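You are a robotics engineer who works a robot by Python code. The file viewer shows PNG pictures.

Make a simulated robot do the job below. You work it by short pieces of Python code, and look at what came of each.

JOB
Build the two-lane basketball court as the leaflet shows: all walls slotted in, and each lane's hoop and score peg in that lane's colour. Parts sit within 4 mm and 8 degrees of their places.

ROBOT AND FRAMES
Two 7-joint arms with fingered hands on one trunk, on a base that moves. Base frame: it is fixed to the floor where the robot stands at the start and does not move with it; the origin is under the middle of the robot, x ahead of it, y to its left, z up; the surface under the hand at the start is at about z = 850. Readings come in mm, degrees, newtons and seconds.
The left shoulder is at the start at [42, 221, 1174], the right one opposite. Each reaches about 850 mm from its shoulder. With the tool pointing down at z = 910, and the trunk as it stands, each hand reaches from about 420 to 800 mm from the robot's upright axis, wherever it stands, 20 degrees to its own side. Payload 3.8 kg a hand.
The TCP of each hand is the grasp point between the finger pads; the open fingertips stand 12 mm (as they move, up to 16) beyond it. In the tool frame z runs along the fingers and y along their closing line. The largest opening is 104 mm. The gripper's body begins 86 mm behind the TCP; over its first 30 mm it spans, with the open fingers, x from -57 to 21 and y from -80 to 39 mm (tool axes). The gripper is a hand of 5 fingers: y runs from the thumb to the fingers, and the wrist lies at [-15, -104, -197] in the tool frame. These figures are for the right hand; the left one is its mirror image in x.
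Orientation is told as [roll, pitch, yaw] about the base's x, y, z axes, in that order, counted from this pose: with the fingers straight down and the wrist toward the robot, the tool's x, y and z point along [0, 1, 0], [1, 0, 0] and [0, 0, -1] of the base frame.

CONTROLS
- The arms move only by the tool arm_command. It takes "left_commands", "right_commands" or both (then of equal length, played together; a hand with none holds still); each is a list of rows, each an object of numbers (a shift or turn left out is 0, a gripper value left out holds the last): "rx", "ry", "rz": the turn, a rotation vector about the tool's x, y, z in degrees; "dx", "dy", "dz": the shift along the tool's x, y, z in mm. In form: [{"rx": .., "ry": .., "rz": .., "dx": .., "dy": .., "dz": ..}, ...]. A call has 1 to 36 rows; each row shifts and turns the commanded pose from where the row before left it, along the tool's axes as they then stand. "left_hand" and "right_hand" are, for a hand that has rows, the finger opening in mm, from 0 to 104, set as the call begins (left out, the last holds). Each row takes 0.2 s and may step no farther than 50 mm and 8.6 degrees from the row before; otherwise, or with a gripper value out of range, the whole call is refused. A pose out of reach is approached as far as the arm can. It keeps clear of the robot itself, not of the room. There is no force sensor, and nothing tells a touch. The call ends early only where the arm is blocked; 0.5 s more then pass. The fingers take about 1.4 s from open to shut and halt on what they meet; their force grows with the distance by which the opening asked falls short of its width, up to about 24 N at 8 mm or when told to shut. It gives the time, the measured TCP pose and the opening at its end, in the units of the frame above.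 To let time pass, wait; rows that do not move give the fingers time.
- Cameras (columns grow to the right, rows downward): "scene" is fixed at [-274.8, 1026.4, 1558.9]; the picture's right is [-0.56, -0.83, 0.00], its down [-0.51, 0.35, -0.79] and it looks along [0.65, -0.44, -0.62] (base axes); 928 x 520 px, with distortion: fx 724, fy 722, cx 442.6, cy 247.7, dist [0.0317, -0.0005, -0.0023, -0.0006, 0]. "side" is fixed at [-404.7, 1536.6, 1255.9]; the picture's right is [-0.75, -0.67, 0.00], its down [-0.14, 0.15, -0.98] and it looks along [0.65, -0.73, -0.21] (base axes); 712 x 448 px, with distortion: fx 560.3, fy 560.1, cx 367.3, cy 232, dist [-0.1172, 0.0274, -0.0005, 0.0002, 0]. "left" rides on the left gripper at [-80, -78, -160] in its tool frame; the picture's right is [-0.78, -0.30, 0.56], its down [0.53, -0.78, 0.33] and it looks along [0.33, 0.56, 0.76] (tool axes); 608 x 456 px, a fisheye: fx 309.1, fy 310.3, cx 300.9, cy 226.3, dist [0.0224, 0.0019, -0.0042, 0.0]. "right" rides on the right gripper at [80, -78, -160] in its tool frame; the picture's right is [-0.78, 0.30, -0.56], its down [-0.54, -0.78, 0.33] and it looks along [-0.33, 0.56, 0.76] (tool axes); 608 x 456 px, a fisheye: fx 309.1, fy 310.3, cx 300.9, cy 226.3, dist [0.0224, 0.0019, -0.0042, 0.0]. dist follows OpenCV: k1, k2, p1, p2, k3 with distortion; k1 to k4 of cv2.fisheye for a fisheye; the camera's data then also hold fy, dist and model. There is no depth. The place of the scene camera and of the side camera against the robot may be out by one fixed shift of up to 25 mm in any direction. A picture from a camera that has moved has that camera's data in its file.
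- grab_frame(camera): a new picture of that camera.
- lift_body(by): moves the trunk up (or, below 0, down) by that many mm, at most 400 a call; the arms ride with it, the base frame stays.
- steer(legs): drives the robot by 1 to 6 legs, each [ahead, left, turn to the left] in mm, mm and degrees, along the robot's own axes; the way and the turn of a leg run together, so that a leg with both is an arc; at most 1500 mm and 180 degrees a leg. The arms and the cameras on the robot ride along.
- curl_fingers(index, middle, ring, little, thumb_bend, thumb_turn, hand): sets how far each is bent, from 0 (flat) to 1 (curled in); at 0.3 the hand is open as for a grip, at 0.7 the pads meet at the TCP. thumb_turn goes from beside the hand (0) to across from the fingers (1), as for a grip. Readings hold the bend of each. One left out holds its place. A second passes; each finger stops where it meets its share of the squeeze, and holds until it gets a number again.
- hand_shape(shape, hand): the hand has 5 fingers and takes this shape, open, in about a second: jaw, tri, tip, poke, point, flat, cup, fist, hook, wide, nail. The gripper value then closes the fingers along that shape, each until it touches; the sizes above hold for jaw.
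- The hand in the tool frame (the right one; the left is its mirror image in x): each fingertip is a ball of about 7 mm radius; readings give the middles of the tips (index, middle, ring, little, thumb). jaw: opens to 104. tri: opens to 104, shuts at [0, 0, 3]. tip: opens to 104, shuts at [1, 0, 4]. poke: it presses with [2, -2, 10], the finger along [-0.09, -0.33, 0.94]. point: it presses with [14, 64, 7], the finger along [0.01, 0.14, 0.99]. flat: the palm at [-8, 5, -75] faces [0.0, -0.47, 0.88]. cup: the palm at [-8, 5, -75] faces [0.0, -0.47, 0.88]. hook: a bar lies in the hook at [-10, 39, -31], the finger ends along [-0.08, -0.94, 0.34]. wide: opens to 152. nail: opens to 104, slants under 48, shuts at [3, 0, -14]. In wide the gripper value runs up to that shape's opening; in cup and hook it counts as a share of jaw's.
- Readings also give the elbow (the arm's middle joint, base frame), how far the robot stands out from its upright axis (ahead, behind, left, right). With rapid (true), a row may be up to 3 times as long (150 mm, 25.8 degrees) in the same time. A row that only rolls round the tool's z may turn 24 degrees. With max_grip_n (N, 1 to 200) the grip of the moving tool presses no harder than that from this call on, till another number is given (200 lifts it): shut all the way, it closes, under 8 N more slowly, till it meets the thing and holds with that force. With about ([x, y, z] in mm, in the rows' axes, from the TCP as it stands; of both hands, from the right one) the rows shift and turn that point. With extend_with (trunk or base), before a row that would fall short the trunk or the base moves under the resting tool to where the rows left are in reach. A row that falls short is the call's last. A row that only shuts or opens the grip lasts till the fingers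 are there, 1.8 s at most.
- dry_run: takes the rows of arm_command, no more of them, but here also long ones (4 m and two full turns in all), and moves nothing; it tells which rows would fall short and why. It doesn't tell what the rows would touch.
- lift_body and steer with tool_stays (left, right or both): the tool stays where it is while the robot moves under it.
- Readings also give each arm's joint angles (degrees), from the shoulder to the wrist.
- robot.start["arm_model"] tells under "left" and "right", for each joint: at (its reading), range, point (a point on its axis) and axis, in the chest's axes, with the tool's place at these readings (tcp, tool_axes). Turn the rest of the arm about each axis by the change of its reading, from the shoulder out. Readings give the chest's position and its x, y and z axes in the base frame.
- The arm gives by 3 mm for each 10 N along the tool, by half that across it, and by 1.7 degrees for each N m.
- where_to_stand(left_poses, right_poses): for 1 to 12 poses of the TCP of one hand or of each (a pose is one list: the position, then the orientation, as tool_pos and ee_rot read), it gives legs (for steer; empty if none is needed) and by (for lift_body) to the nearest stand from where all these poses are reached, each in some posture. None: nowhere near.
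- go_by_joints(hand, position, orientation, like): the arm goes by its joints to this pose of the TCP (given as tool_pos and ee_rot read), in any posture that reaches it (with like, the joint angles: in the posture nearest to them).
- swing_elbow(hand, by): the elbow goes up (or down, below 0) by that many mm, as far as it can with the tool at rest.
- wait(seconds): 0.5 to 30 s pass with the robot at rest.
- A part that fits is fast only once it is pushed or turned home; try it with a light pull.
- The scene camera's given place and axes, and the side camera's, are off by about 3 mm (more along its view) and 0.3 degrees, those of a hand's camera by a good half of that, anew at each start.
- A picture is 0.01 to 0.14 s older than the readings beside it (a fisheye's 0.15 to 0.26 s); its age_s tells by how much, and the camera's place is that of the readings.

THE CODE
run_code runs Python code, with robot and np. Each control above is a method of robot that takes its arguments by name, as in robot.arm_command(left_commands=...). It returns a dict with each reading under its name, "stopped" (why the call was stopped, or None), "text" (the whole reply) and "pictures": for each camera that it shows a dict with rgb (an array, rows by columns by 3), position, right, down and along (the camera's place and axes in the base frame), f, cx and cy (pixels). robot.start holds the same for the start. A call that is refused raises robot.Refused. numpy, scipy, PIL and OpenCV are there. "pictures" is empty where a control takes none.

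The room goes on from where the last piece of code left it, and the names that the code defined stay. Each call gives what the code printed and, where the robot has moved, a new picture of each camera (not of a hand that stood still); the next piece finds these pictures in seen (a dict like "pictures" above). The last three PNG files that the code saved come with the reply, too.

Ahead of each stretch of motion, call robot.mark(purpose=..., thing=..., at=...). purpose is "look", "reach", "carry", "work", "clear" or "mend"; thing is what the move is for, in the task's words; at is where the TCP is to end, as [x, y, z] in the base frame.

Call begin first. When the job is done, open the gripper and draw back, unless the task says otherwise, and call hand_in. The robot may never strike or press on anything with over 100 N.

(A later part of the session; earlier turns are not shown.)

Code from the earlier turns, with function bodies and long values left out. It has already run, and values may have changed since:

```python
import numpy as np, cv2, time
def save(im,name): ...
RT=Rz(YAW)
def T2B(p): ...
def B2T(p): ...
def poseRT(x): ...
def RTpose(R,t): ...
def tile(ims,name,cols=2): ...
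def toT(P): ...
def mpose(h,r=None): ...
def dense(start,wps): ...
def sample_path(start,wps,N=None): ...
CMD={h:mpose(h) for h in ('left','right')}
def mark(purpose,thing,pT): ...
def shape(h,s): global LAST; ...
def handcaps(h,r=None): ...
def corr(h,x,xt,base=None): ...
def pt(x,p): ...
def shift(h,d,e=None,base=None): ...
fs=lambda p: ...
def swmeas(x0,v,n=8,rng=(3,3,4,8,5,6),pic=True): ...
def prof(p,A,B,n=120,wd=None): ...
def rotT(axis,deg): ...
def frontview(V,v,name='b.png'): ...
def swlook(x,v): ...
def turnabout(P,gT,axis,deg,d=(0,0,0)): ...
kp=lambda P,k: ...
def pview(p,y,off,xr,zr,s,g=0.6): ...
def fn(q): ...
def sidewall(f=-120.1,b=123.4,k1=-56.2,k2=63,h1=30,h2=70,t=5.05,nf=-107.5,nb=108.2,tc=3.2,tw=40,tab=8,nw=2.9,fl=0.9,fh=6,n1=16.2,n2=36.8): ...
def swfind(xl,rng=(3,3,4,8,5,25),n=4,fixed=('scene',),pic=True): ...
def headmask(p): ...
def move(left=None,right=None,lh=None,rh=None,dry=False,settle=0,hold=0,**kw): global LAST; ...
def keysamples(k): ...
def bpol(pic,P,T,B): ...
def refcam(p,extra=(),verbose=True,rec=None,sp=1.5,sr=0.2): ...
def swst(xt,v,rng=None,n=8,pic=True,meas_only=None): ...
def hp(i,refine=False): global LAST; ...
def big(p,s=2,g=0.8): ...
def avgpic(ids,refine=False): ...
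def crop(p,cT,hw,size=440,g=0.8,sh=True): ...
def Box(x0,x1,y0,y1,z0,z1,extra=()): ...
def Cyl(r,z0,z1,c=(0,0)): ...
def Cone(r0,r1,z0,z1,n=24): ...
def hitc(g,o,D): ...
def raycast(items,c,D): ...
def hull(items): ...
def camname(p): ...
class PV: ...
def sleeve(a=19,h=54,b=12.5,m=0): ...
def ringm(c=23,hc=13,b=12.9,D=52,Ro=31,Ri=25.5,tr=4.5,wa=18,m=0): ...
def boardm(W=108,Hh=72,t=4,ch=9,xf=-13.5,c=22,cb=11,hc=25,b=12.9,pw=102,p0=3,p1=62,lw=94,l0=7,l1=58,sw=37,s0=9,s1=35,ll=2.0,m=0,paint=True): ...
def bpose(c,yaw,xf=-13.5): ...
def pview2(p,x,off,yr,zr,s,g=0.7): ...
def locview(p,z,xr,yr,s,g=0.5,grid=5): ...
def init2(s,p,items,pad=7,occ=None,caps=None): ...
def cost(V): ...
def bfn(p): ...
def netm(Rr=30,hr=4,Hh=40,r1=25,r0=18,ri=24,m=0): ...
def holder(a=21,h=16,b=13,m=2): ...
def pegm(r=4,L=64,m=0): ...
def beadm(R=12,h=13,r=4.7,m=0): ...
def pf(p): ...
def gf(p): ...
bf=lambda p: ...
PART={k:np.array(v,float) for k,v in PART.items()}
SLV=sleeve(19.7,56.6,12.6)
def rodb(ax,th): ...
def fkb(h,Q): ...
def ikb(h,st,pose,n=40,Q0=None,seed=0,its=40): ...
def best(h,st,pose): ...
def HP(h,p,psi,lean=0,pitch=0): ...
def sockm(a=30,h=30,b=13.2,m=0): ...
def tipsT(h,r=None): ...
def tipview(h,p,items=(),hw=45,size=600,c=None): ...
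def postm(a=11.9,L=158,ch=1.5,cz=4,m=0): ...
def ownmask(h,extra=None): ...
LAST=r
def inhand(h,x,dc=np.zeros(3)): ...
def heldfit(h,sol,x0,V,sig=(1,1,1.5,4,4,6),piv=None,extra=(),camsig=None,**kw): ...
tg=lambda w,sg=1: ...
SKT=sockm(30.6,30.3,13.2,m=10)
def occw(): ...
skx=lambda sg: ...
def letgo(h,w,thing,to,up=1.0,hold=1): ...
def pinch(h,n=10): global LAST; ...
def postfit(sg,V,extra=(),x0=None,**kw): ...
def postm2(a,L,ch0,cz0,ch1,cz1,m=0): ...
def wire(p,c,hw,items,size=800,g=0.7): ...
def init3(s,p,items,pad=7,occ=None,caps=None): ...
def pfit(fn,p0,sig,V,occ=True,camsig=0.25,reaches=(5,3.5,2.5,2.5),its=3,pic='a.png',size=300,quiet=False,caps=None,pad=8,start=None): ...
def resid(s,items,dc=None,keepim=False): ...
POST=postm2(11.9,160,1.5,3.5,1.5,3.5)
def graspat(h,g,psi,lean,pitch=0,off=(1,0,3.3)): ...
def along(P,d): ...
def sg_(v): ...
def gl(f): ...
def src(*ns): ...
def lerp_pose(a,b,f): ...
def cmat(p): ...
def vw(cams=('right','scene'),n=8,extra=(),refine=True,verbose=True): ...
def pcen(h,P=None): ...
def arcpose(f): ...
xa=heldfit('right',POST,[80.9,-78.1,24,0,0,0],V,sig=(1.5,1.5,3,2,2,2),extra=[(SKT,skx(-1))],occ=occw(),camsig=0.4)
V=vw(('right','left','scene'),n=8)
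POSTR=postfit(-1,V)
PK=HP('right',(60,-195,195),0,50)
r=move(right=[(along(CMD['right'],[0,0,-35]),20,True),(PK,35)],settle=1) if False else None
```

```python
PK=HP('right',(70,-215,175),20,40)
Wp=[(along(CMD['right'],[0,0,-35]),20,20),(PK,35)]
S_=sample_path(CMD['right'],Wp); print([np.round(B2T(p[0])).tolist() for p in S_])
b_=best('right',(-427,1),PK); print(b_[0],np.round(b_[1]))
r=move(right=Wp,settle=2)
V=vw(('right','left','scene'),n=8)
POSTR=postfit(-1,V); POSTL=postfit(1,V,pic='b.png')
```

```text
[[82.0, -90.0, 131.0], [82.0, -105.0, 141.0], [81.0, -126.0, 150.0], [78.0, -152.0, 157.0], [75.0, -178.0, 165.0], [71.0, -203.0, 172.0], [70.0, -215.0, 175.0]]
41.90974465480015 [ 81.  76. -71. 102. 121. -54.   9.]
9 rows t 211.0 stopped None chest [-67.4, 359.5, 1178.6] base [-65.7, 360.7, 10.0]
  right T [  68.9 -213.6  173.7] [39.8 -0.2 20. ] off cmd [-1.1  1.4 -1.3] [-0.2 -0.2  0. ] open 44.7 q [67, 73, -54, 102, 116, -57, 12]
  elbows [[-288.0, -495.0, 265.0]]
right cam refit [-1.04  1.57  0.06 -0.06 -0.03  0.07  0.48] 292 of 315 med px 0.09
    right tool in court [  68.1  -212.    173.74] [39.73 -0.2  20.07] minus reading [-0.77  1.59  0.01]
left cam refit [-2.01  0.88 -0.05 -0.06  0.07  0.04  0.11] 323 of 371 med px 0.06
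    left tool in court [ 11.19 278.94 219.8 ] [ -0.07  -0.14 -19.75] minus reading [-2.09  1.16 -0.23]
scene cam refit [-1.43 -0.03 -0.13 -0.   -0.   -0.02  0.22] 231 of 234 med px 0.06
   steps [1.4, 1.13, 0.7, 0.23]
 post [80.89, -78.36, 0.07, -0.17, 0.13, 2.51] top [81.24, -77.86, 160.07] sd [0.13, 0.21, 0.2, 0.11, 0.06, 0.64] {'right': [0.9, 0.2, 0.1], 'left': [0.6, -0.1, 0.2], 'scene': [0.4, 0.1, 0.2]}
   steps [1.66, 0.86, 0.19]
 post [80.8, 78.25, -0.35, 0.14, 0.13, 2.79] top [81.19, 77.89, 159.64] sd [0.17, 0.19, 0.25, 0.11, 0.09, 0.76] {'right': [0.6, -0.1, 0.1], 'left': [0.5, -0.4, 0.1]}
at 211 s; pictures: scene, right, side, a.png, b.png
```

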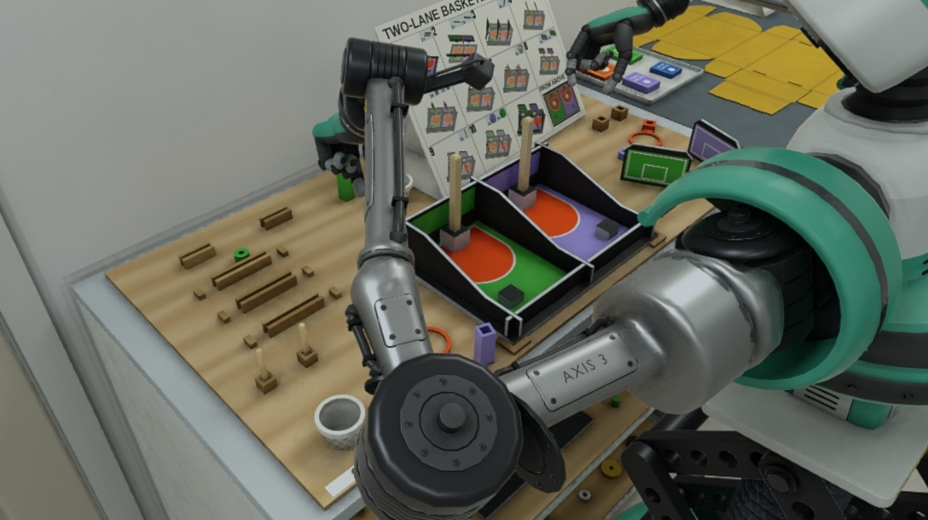

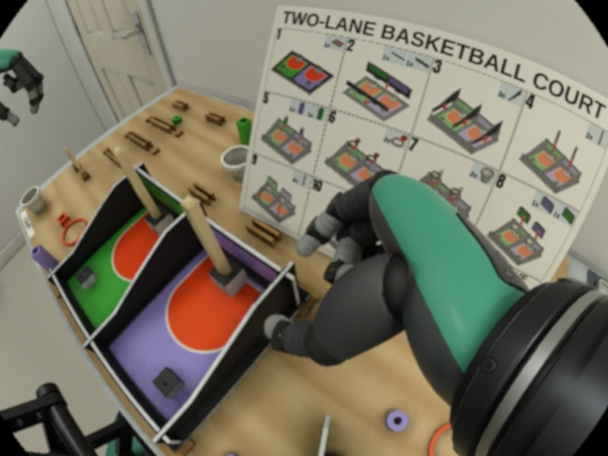

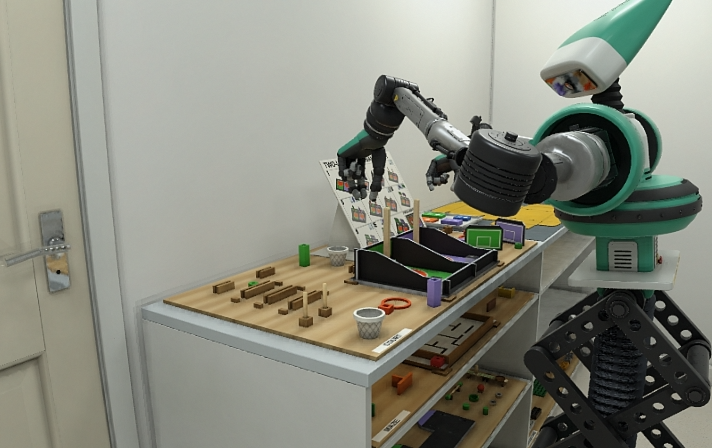

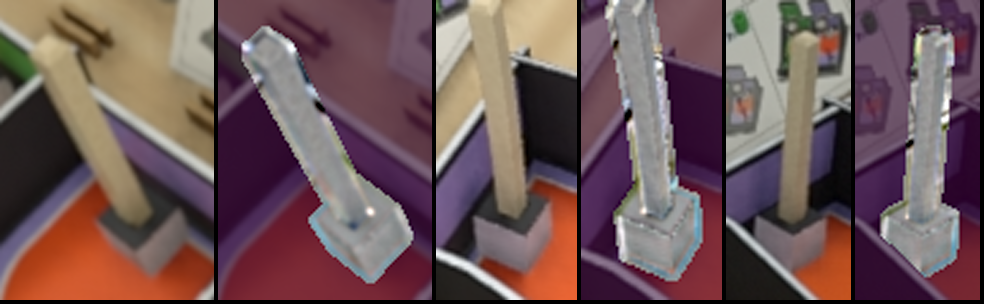

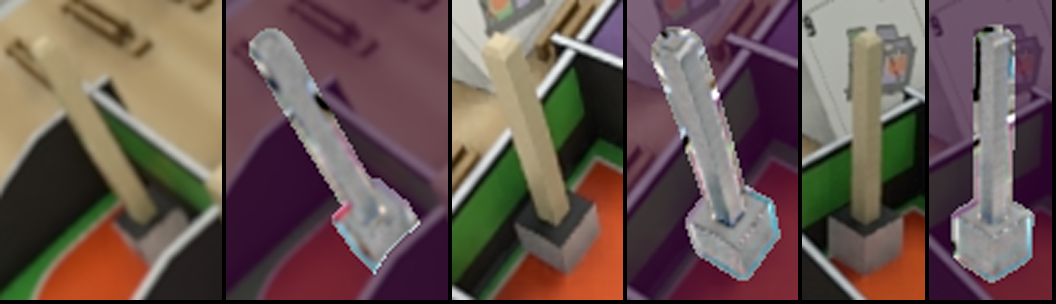

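```python
POSTL=np.array([80.9,78.1,0,0,0,0.]); POSTR=np.array([80.9,-78.1,0,0,0,0.])
OFF={'left':np.array([2.0,-1.0,0.2]),'right':np.array([1.1,-0.8,-0.8])}
def gat(h,g,psi,lean,pitch=0): return graspat(h,g,psi,lean,pitch,off=(0.3,0,3.4))
xg=np.array(PART['GS'],float); gpt=pt(xg,[0,0,48.6])
G=gat('left',gpt+OFF['left'],xg[5],27)
print(toT(G)); b_=best('left',(-427,1),G); print(b_[0],np.round(b_[1]),np.round(b_[2]))
for w_ in (165,30):
    P_=gat('left',[80.9,78.1,w_+48.6],0,27); b_=best('left',(-427,1),P_); print(b_[0],np.round(b_[1]))
Wp=[(along(G,[0,0,-45]),40)]
r=move(left=Wp+[(G,20)],dry=True)
```

```text
(array([312.56, 111.51,  41.69]), array([-27. ,   0. ,  -1.8]))
36.39004972084295 [  93.   19. -106.   38.  120.  -34.   15.] [[-386.  154.  305.]
 [-386.  223.  305.]
 [-304.  251.  300.]
 [-102.  291.  280.]
 [   5.  286.  262.]
 [ 211.  218.  211.]
 [ 244.  197.  172.]]
26.522107060189967 [ 87.  55. -66. 117.  70. -69.  72.]
25.466519049531 [ 73.  57. -74. 119.  53. -55.  76.]
13 rows; every row is in reach
left fingertips at the last pose, as now bent (base frame): [[663.0, 590.0, 910.0], [661.0, 606.0, 902.0], [630.0, 643.0, 947.0], [627.0, 657.0, 948.0], [624.0, 593.0, 907.0]]
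at 211 s; pictures: scene, side
```

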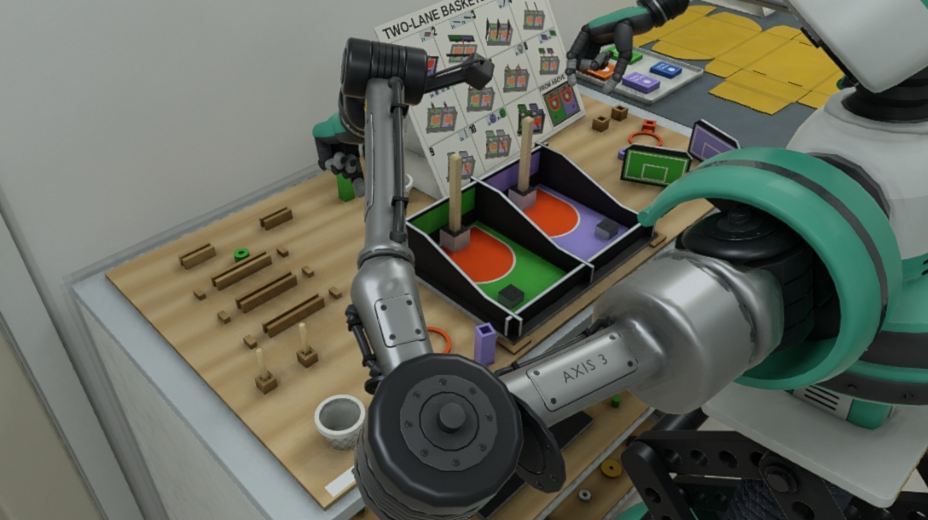

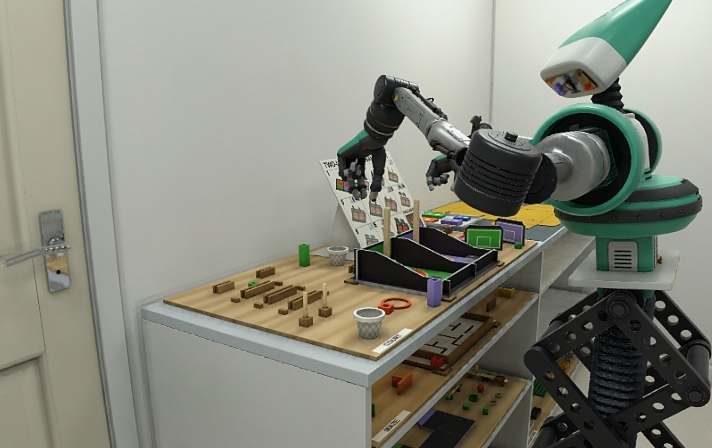

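```python
mark('reach','green sleeve',toT(G)[0])
shape('left','tip')
r=move(left=[(along(G,[0,0,-40]),40)],lh=40,settle=2); print(r['left_fingertips'])
V=vw(('left','right','scene'),n=8)
def partfit(sol,x0,V,sig=(2,2,0.3,0,0,3),extra=(),**kw):
    kw.setdefault('camsig',0.5)
    y=pfit(lambda p:[(sol,p)]+list(extra),np.array(x0,float),sig,V,quiet=True,**kw)
    print(' part',np.round(y,2).tolist(),'sd',np.round(pfit.sd,2).tolist(),{k:(int(v.use.sum()),round(float(np.median(np.linalg.norm((v.syn-v.im)[v.use],axis=1))),1)) for k,v in pfit.PVs.items()},{k:np.round(v,1).tolist() for k,v in pfit.DC.items() if np.abs(v).max()>0.25}); return y
xg=partfit(SLV,PART['GS'],V)
```

```text
left tip 98.7 [[-0.9, 58.6, 2.0], [8.6, -3.4, -42.8], [25.1, -7.0, -55.4], [36.8, -7.5, -62.5], [0.0, -59.2, 1.7]] [0.3, 0.9, 0.95, 0.96, 0.34, 0.98]
13 rows t 214.9 stopped None chest [-67.4, 359.2, 1180.5] base [-65.8, 360.7, 10.0]
  left T [313.9 130.5  74.9] [-26.9  -0.1  -1.9] off cmd [ 0.8  0.9 -2.4] [ 0.1 -0.1 -0.1] open 39.8 q [79, 19, -56, 38, 75, -52, 16]
  elbows [[-112.0, 289.0, 241.0]]
[[-0.3, 27.2, 4.6], [9.5, -4.8, -47.2], [25.1, -7.0, -55.4], [36.5, -8.3, -62.1], [0.2, -28.0, 2.6]]
left    left tool in court [313.95 130.51  74.93] [-26.9  -0.1  -1.9] minus reading [0. 0. 0.]
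right cam refit [-1.29  1.82  0.4  -0.1  -0.04  0.05  0.47] 293 of 315 med px 0.09
    right tool in court [  67.8  -211.91  173.74] [39.7  -0.18 20.05] minus reading [-0.95  1.76  0.31]
scene cam refit [-1.16 -0.45 -0.31 -0.01  0.01 -0.01  0.23] 110 of 234 med px 0.07
   steps [0.28, 0.19, 0.1, 0.08]
 part [310.25, 110.87, -10.03, 0.0, 0.0, -2.17] sd [0.42, 0.42, 0.27, 0.0, 0.0, 0.45] {'left': (1456, 4.6), 'right': (669, 14.7)} {'left': [-0.5, 0.1, -0.3], 'right': [0.5, -0.1, 0.4]}
at 215 s; pictures: scene, left, side, a.png
```

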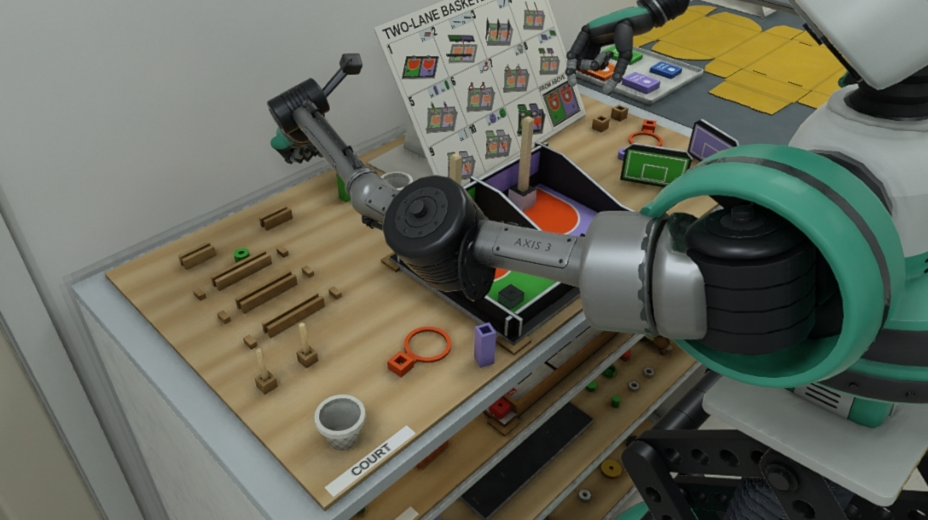

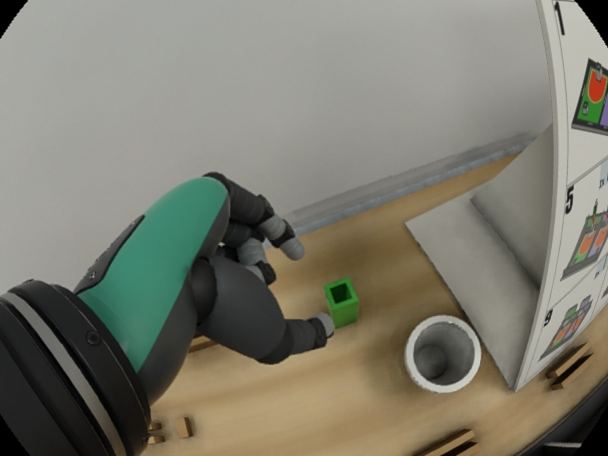

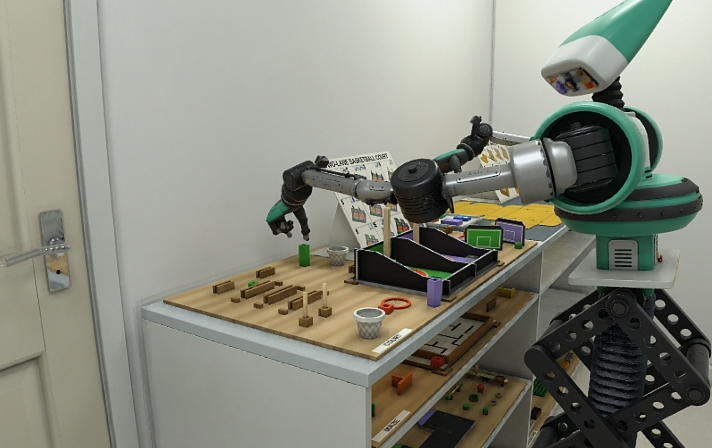

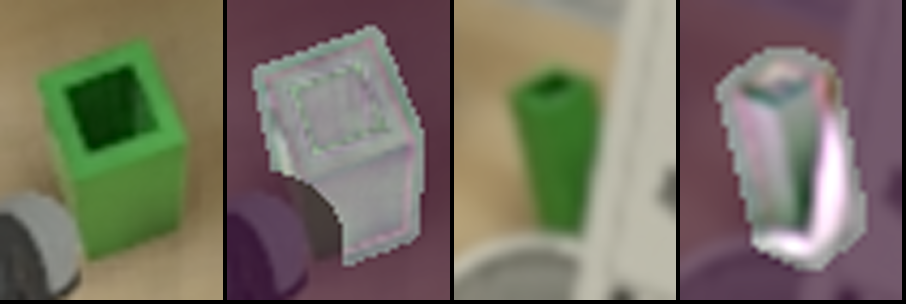

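```python
def aim(h,P,cur=None,k=1.0):
    """command that takes the tool from its measured pose cur to P"""
    cur=cur or mpose(h); return CMD[h][0]+(P[0]-cur[0])*1.0-(1-k)*(CMD[h][0]-mpose(h)[0]), P[1]@cur[1].T@CMD[h][1]
xg=partfit(SLV,xg,{'left':V['left']},pic=None)
gpt=pt(xg,[0,0,48.6]); G=gat('left',gpt,xg[5],27)
r=move(left=[(aim('left',G,k=0.6),16)],settle=2)
V=vw(('left',),n=6,refine=False)
xg=partfit(SLV,xg,V,pic=None); print('pinch centre',pcen('left'),'sleeve',pt(xg,[0,0,48.6]))
save(tipview('left',V['left'],[(SLV,xg)],hw=50),'a.png')
```

```text
steps [0.6, 0.12, 0.17, 0.04]
 part [310.82, 110.73, -9.96, 0.0, 0.0, -2.23] sd [0.11, 0.06, 0.26, 0.0, 0.0, 0.46] {'left': (1453, 4.6)} {}
6 rows t 216.2 stopped None chest [-67.5, 359.2, 1180.6] base [-65.7, 360.6, 10.0]
  left T [309.1 113.3  42.3] [-26.8  -0.1  -2.4] off cmd [-1.3  1.3 -0.6] [ 0.3 -0.2 -0.3] open 39.8 q [76, 17, -56, 38, 74, -49, 15]
  elbows [[-114.0, 280.0, 222.0]]
   steps [1.08, 0.91, 0.93, 0.08]
 part [308.45, 110.15, -9.89, 0.0, 0.0, -2.29] sd [0.13, 0.06, 0.26, 0.0, 0.0, 0.4] {'left': (1760, 3.5)} {}
pinch centre [308.65 111.64  39.14] sleeve [308.45 110.15  38.71]
at 216 s; pictures: scene, left, side, a.png
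```

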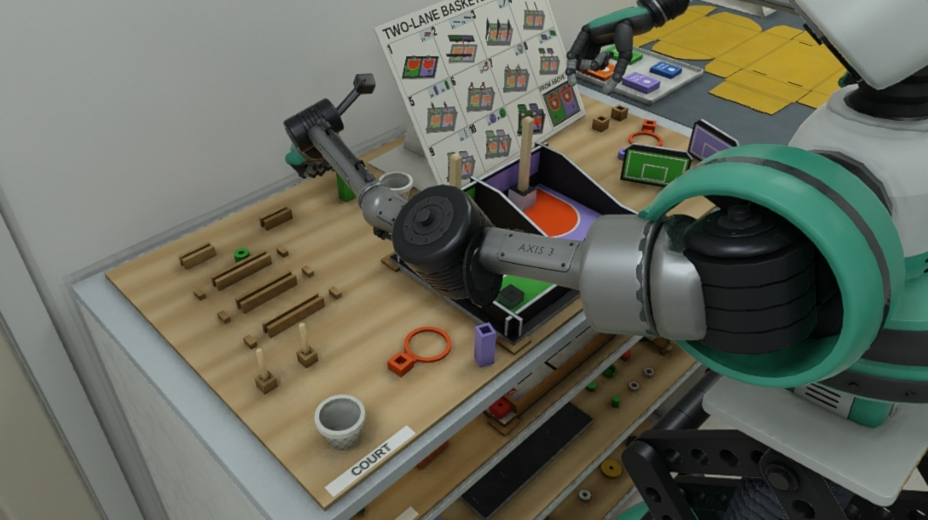

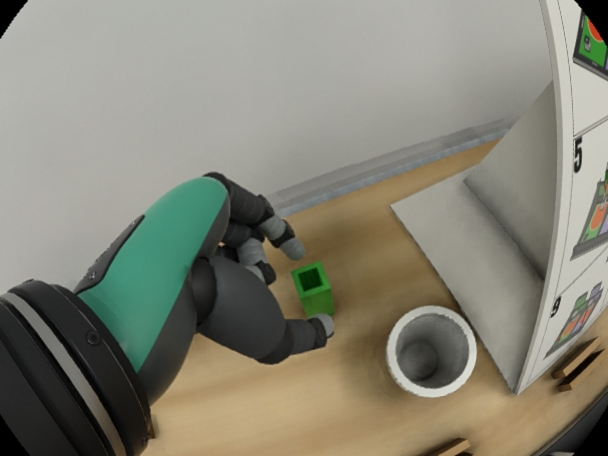

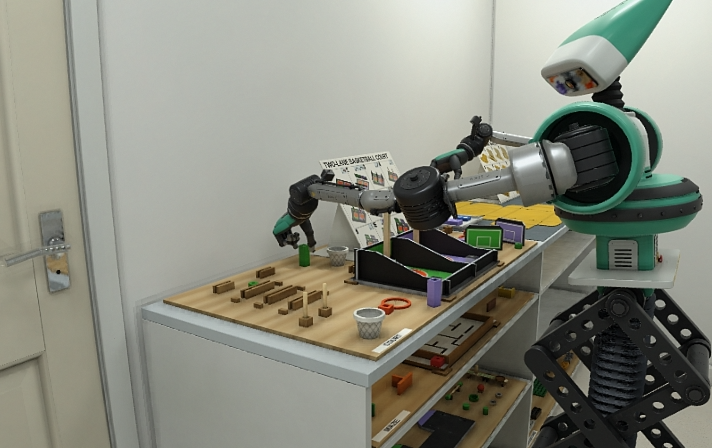

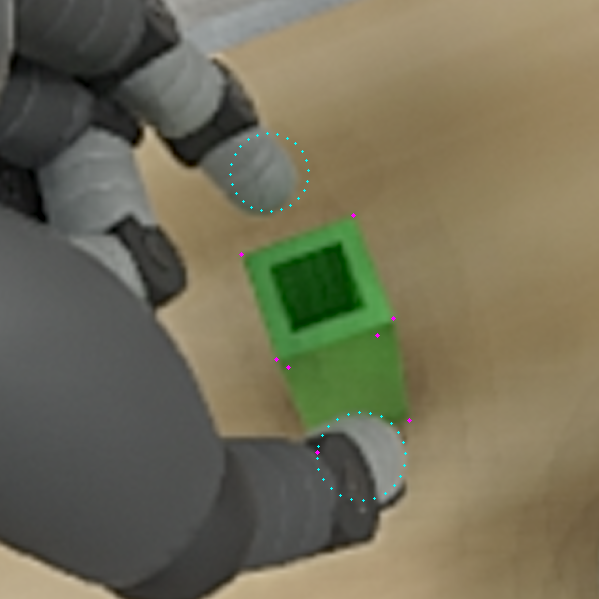

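```python
r=pinch('left',6)
V=vw(('left',),n=6,refine=False)
xg2=heldfit('left',SLV,xg,V,sig=(1,1,0.3,2,2,3),pic=None)
print('pinch centre',pcen('left'),'sleeve',pt(xg2,[0,0,48.6]))
save(tipview('left',V['left'],[(SLV,xg2)],hw=50),'a.png')
```

```text
pinch t 217.9 open 15.1 [[-0.1, 14.8, 3.8], [10.0, -2.8, -52.1], [25.6, -6.9, -60.6], [36.1, -7.3, -66.0], [0.3, -14.1, 3.2]] None
   steps [1.35, 0.32, 0.41, 0.23]
 held [308.11, 109.52, -9.67, -1.19, 0.57, -3.86] d [0.26, 0.33, 0.17, -1.17, 0.62, -1.57] sd [0.14, 0.07, 0.27, 0.32, 0.23, 0.53] {'left': (1132, 4.1)} {}
pinch centre [309.76 112.03  39.16] sleeve [308.66 110.5   38.92]
at 218 s; pictures: scene, left, side, a.png
```

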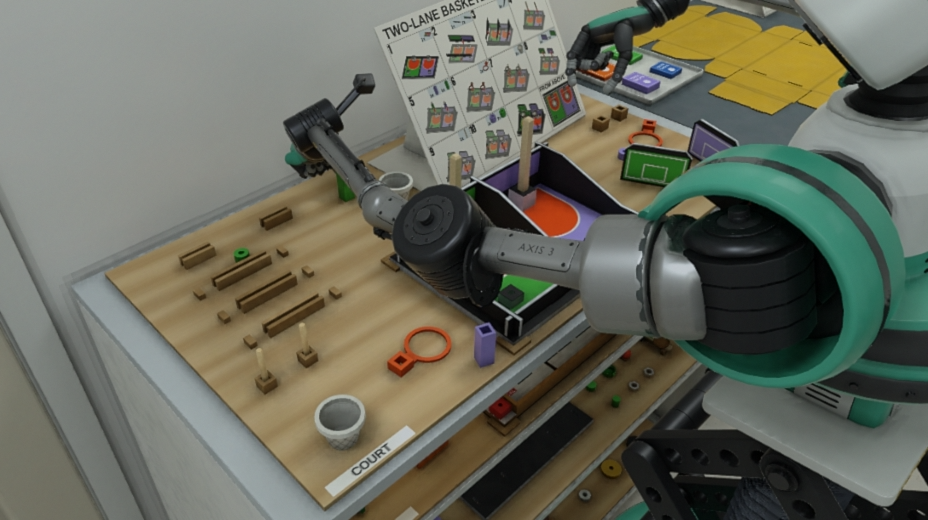

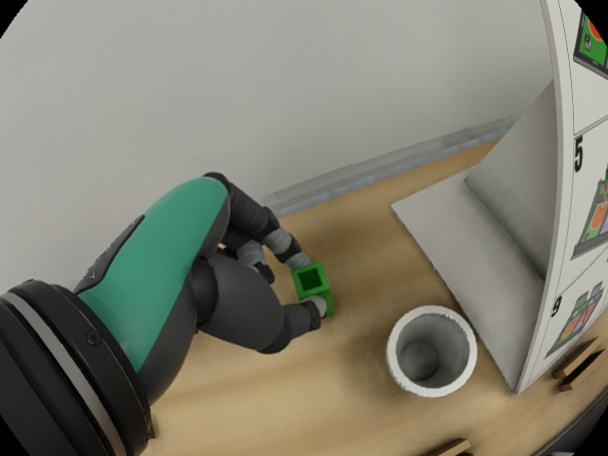

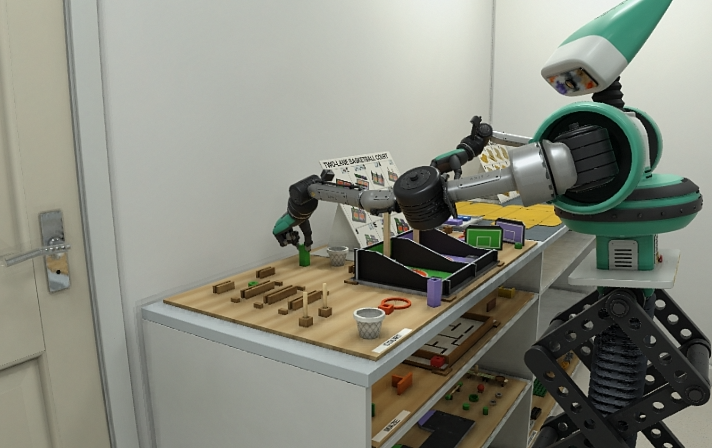

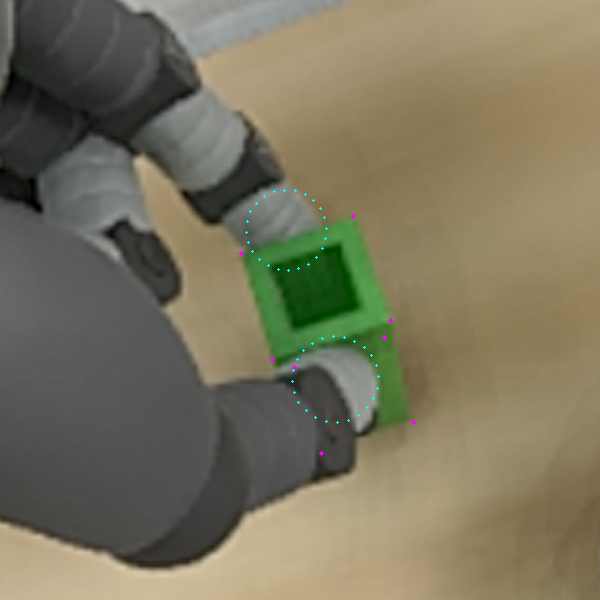

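```python
OFF={'left':np.array([1.4,-0.4,0.0]),'right':np.array([1.2,-0.6,-0.6])}
def held(h,x,P=None):
    """in-hand transform of a part at pose x, for the tool pose P"""
    P=P or mpose(h); R,t=poseRT(np.array(x,float)); Rt=RT.T@P[1]; return Rt.T@R, Rt.T@(t-B2T(P[0]))
def toolfor(Hx,x,off=(0,0,0)):
    R,t=poseRT(np.array(x,float)); Rt=R@Hx[0].T; return T2B(t+off-Rt@Hx[1]),RT@Rt
def partat(Hx,P):
    Rt=RT.T@P[1]; return RTpose(Rt@Hx[0],B2T(P[0])+Rt@Hx[1])
Hx=held('left',xg)
xt=[80.9,78.1,167,0,0,0]
Wp=[(shift('left',[0,0,25]),12,15),(toolfor(Hx,[270,112,120,0,0,-1.5]),35,60),(toolfor(Hx,[115,84,182,0,0,0]),35,25),(toolfor(Hx,xt,OFF['left']),12)]
print([np.round(partat(Hx,p)[:3]).tolist() for p in sample_path(CMD['left'],Wp)])
mark('carry','green sleeve',toT(toolfor(Hx,[80.9,78.1,30,0,0,0]))[0])
r=move(left=Wp,settle=3); print(r['left_fingertips'],r['left_gripper_width'])
V=vw(('left','right','scene'),n=8)
x0=partat(Hx,V['left']['tool']); print(x0)
xa=heldfit('left',SLV,x0,V,sig=(1,1,1,2,2,3),extra=[([(g_,h_,m_+2,n_+2) for g_,h_,m_,n_ in POST],POSTL)],occ=occw(),camsig=0.5)
tile([wire(V[k],(81,78,175),60,[(SLV,xa),(POST,POSTL)],size=650) for k in ('left','right','scene')],'b.png',3)
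```

```text
[[309.0, 108.0, -3.0], [309.0, 108.0, 11.0], [301.0, 109.0, 36.0], [290.0, 110.0, 67.0], [275.0, 110.0, 96.0], [254.0, 108.0, 120.0], [226.0, 104.0, 137.0], [197.0, 99.0, 149.0], [167.0, 93.0, 161.0], [137.0, 88.0, 173.0], [112.0, 83.0, 177.0], [97.0, 81.0, 174.0], [87.0, 79.0, 169.0], [82.0, 78.0, 167.0]]
17 rows t 221.5 stopped None chest [-67.7, 357.8, 1180.7] base [-65.7, 360.7, 10.0]
  left T [ 81.9  84.1 217.8] [-26.6   0.   -0.2] off cmd [-1.3  3.  -1.4] [ 0.2  0.1 -0.1] open 15.1 q [78, 52, -55, 117, 67, -74, 68]
  elbows [[-193.0, 435.0, 258.0]]
[[-0.1, 14.8, 3.8], [8.9, -2.6, -58.8], [25.0, -6.1, -65.3], [36.7, -4.9, -71.4], [0.1, -15.7, 3.5]] 15.1
left cam refit [-0.92 -1.69  0.72  0.02  0.02  0.06  0.05] 400 of 464 med px 0.07
    left tool in court [ 80.66  82.76 218.52] [-26.58   0.02  -0.13] minus reading [-1.26 -1.34  0.7 ]
right cam refit [-0.85  1.4  -0.01 -0.06  0.    0.04  0.48] 292 of 315 med px 0.09
    right tool in court [  67.89 -212.15  173.53] [39.75 -0.17 20.04] minus reading [-0.68  1.39 -0.1 ]
scene cam refit [-1.52  0.09 -0.07 -0.01 -0.   -0.02  0.23] 231 of 234 med px 0.06
[ 79.66  79.54 166.29   0.23   0.12  -0.02]
   steps [2.97, 1.01, 0.51, 0.28, 0.07]
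 held [81.15, 80.7, 167.02, 0.76, -0.1, -2.0] d [1.38, 0.64, 0.76, 0.54, -0.22, -1.98] sd [0.13, 0.07, 0.31, 0.14, 0.16, 0.28] {'left': (1812, 5.4), 'right': (2592, 4.4), 'scene': (1541, 7.1)} {'left': [0.5, 0.1, -0.8], 'right': [0.5, 0.3, 0.7]}
at 222 s; pictures: scene, left, side, a.png, b.png
```

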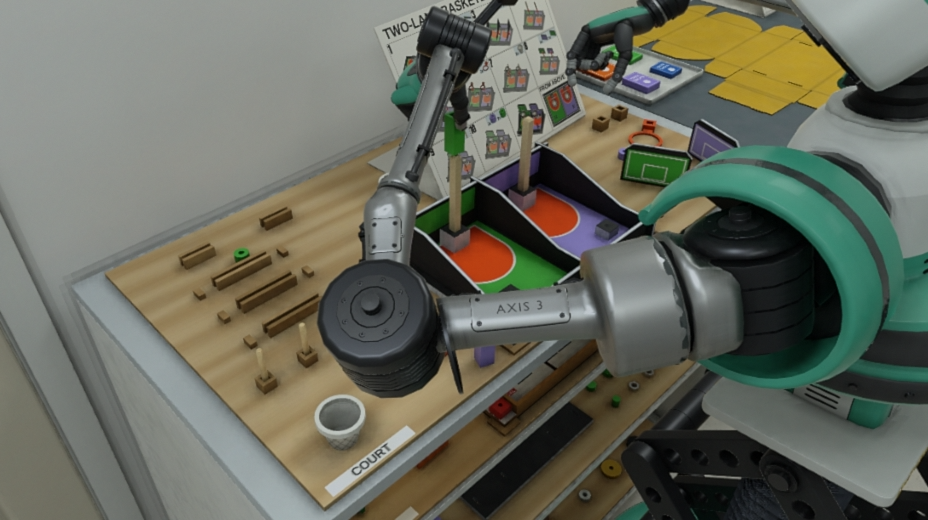

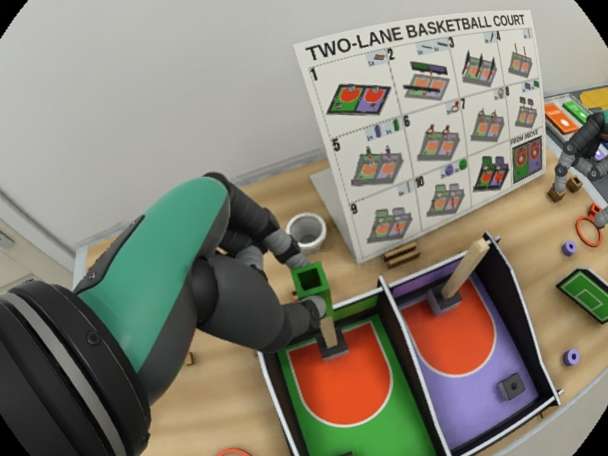

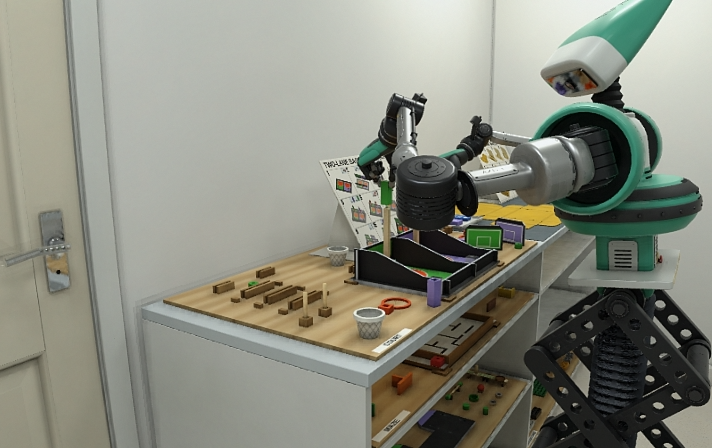

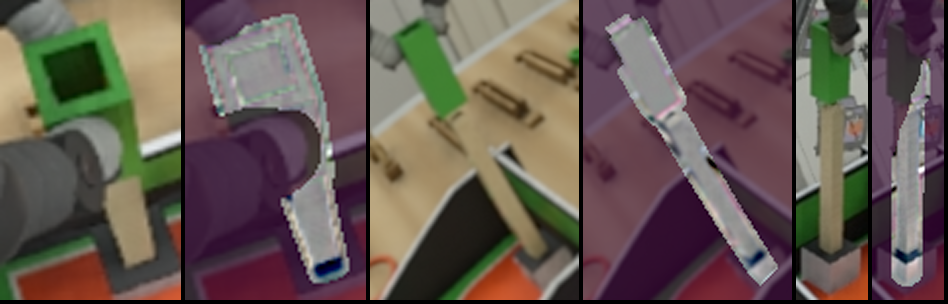

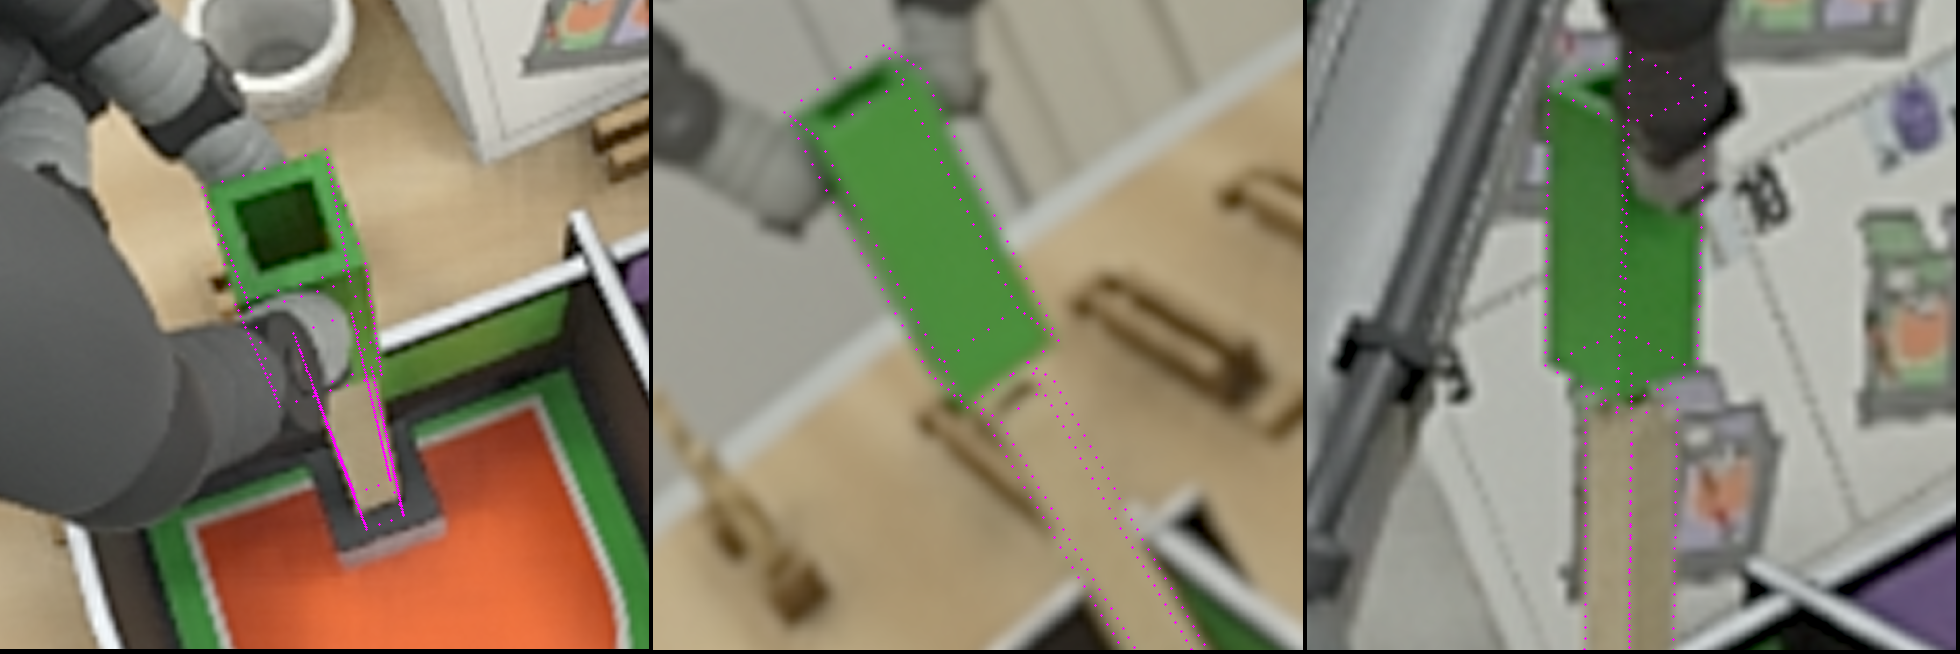

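```python
def remat(S,k): return [(g_,h_,m_+k,n_+k) for g_,h_,m_,n_ in S]
def postu(z0,m=4,a=11.9,L=160,ch=1.5,cz=3.5):
    ex=[((sx*cz,sy*cz,ch),np.array([sx*(a/2-ch),sy*(a/2-ch),L])) for sx,sy in((1,0),(-1,0),(0,1),(0,-1))]
    return [(Box(-a/2,a/2,-a/2,a/2,z0,L,ex),None,m,m)]
def handonly(V,k='scene'):
    V[k]['caps']=[c for h in('left','right') for c in handcaps(h)]; return V
xt=np.array([80.9,78.1,162.3,0,0,0])
r=move(left=[(corr('left',xa,xt),3)],settle=3)
V=handonly(vw(('left','right','scene'),n=8))
xa=heldfit('left',SLV,xt,V,sig=(1,1,1,1.5,1.5,2),extra=[(postu(31),POSTL)],occ=occw(),camsig=0.5)
tile([wire(V[k],(81,78,170),45,[(SLV,xa),(POST,POSTL)],size=650) for k in ('left','right','scene')],'b.png',3)
```

```text
5 rows t 222.6 stopped None chest [-67.7, 358.2, 1181.2] base [-65.7, 360.7, 10.0]
  left T [ 82.8  80.4 210.7] [-27.5   0.2   1.6] off cmd [-0.2  1.1 -3.8] [ 0.1  0.2 -0.3] open 16.0 q [78, 52, -56, 117, 66, -73, 72]
  elbows [[-198.0, 435.0, 259.0]]
left cam refit [-2.27 -0.9   0.93 -0.02  0.02  0.06  0.05] 382 of 452 med px 0.07
    left tool in court [ 80.33  79.92 211.63] [-27.52   0.23   1.66] minus reading [-2.47 -0.47  0.9 ]
right cam refit [-1.25  1.35  0.1  -0.06 -0.02  0.03  0.48] 290 of 315 med px 0.09
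    right tool in court [  67.77 -212.1   173.36] [39.83 -0.18 20.03] minus reading [-1.02  1.37  0.03]
scene cam refit [-1.51  0.06 -0.09 -0.01 -0.   -0.02  0.23] 231 of 234 med px 0.06
   steps [1.83, 0.27, 0.17, 0.05]
 held [81.27, 77.09, 161.86, -0.51, 0.12, 2.6] d [0.42, -0.52, -0.45, -0.51, 0.12, 2.6] sd [0.11, 0.07, 0.23, 0.18, 0.21, 0.27] {'left': (1662, 5.4), 'right': (2380, 4.0), 'scene': (1997, 5.3)} {'left': [0.2, 0.1, -0.4], 'right': [0.5, 0.1, 0.8]}
at 223 s; pictures: scene, left, side, a.png, b.png
```

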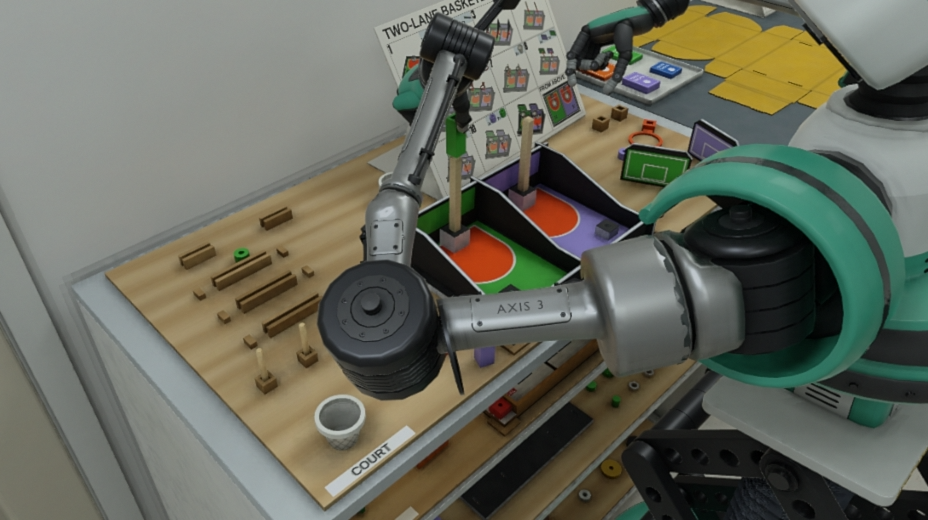

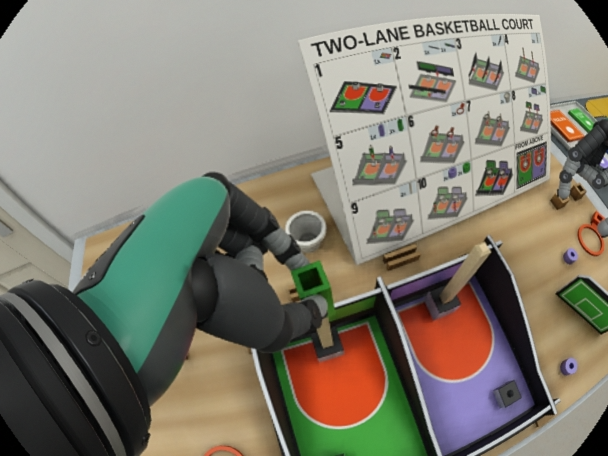

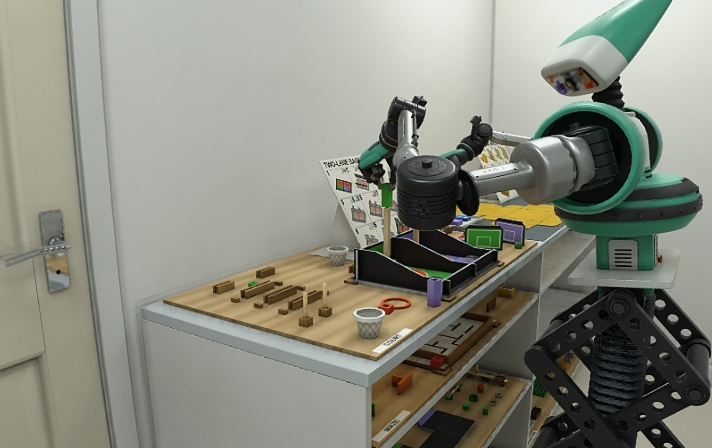

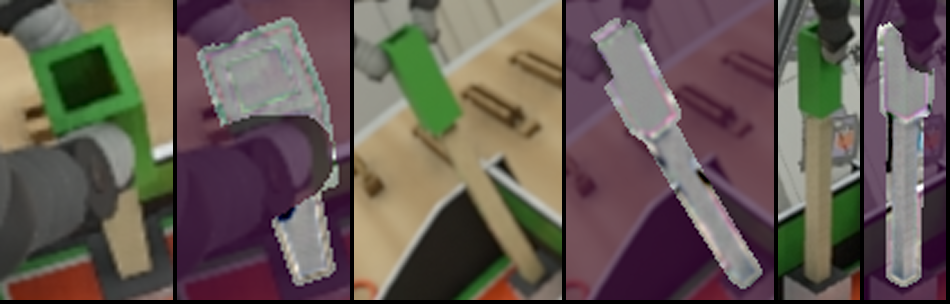

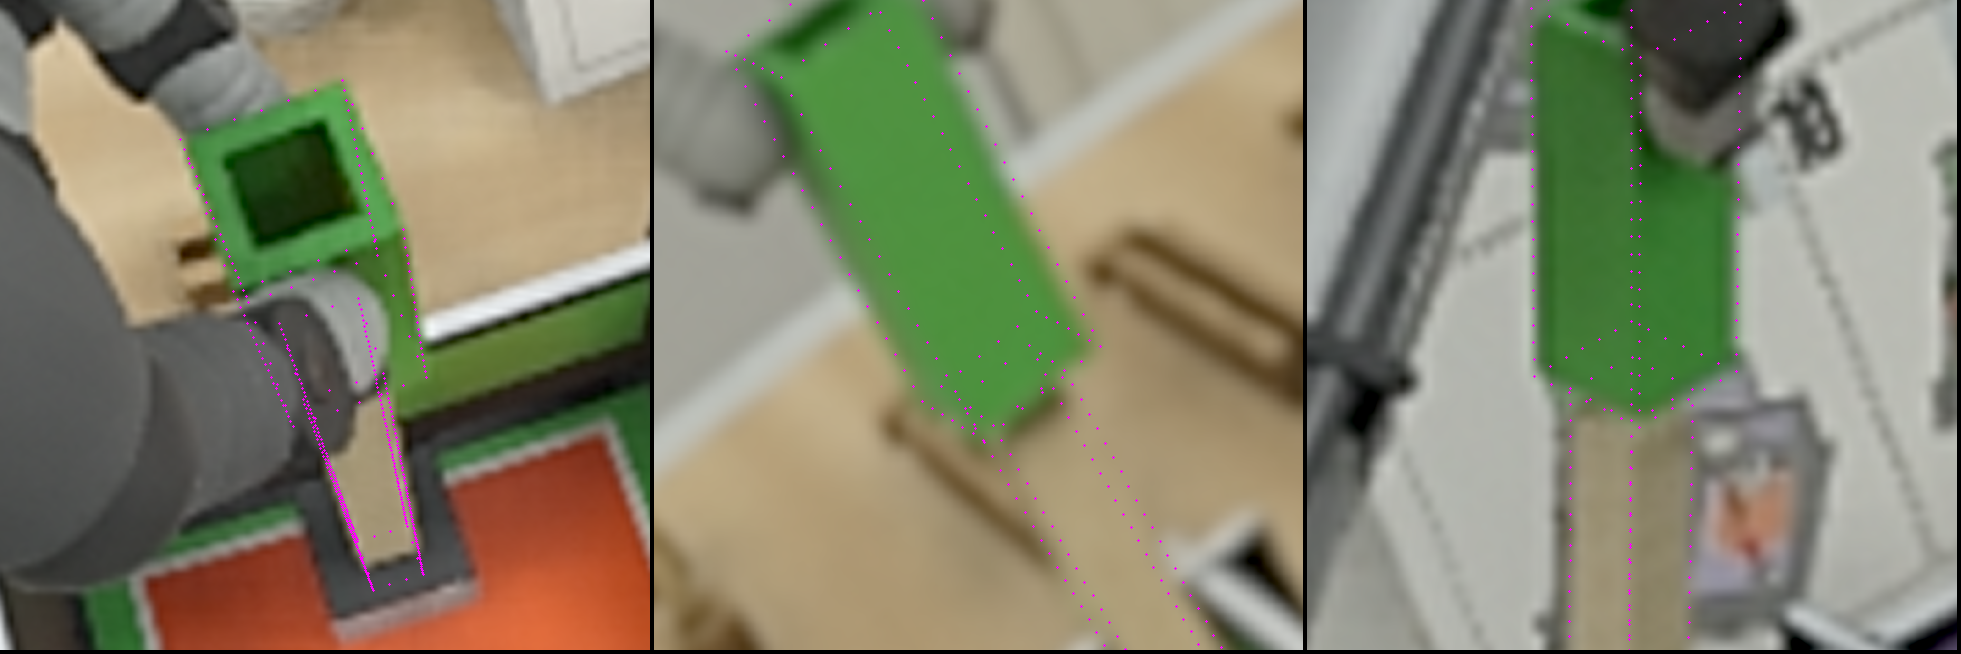

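```python
x1=np.array([80.95,78.0,161.0,0,0,0.5]); x2=np.array([80.95,78.0,152,0,0,0.5])
r=move(left=[(corr('left',xa,x1),1.5),(corr('left',xa,x2),3)],settle=2); print(r['left_fingertips'],r['left_gripper_width'])
V=handonly(vw(('left','right','scene'),n=8))
xa=heldfit('left',SLV,x2,V,sig=(1,1,3,1.5,1.5,2),extra=[(postu(31),POSTL)],occ=occw(),camsig=0.5)
tile([wire(V[k],(81,78,170),45,[(SLV,xa),(POST,POSTL)],size=650) for k in ('left','right','scene')],'b.png',3)
```

```text
7 rows t 224.1 stopped None chest [-67.9, 358.1, 1181.2] base [-65.7, 360.7, 10.0]
  left T [ 82.2  83.1 202.9] [-27.2  -0.1  -0.5] off cmd [-0.5  3.5 -1.7] [-0.2 -0.  -0.3] open 15.3 q [76, 53, -56, 117, 66, -71, 69]
  elbows [[-200.0, 441.0, 256.0]]
[[-0.2, 14.6, 4.1], [8.9, -2.6, -58.8], [25.0, -6.1, -65.3], [36.7, -4.9, -71.4], [-0.1, -15.9, 2.8]] 15.3
left cam refit [-0.99 -0.41  1.89  0.07 -0.02 -0.13  0.04] 393 of 458 med px 0.06
    left tool in court [ 81.21  82.94 204.86] [-27.13  -0.13  -0.63] minus reading [-0.95 -0.2   1.93]
right cam refit [-0.97  1.54  0.15 -0.07 -0.    0.03  0.48] 291 of 315 med px 0.09
    right tool in court [  67.81 -212.04  173.69] [39.73 -0.17 20.04] minus reading [-0.76  1.5   0.06]
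scene cam refit [-1.51  0.07 -0.08 -0.01 -0.   -0.02  0.23] 231 of 234 med px 0.06
   steps [1.35, 1.14, 0.24, 0.12]
 held [81.18, 78.67, 152.3, 0.18, -1.26, -2.15] d [-0.67, 0.5, 0.33, 0.19, -1.26, -2.65] sd [0.11, 0.07, 0.23, 0.16, 0.18, 0.26] {'left': (1725, 5.5), 'right': (2214, 4.1), 'scene': (1817, 4.7)} {'left': [0.2, -0.2, -0.7], 'right': [0.4, 0.2, 0.7], 'scene': [-0.4, -0.4, -0.2]}
at 224 s; pictures: scene, left, side, a.png, b.png
```

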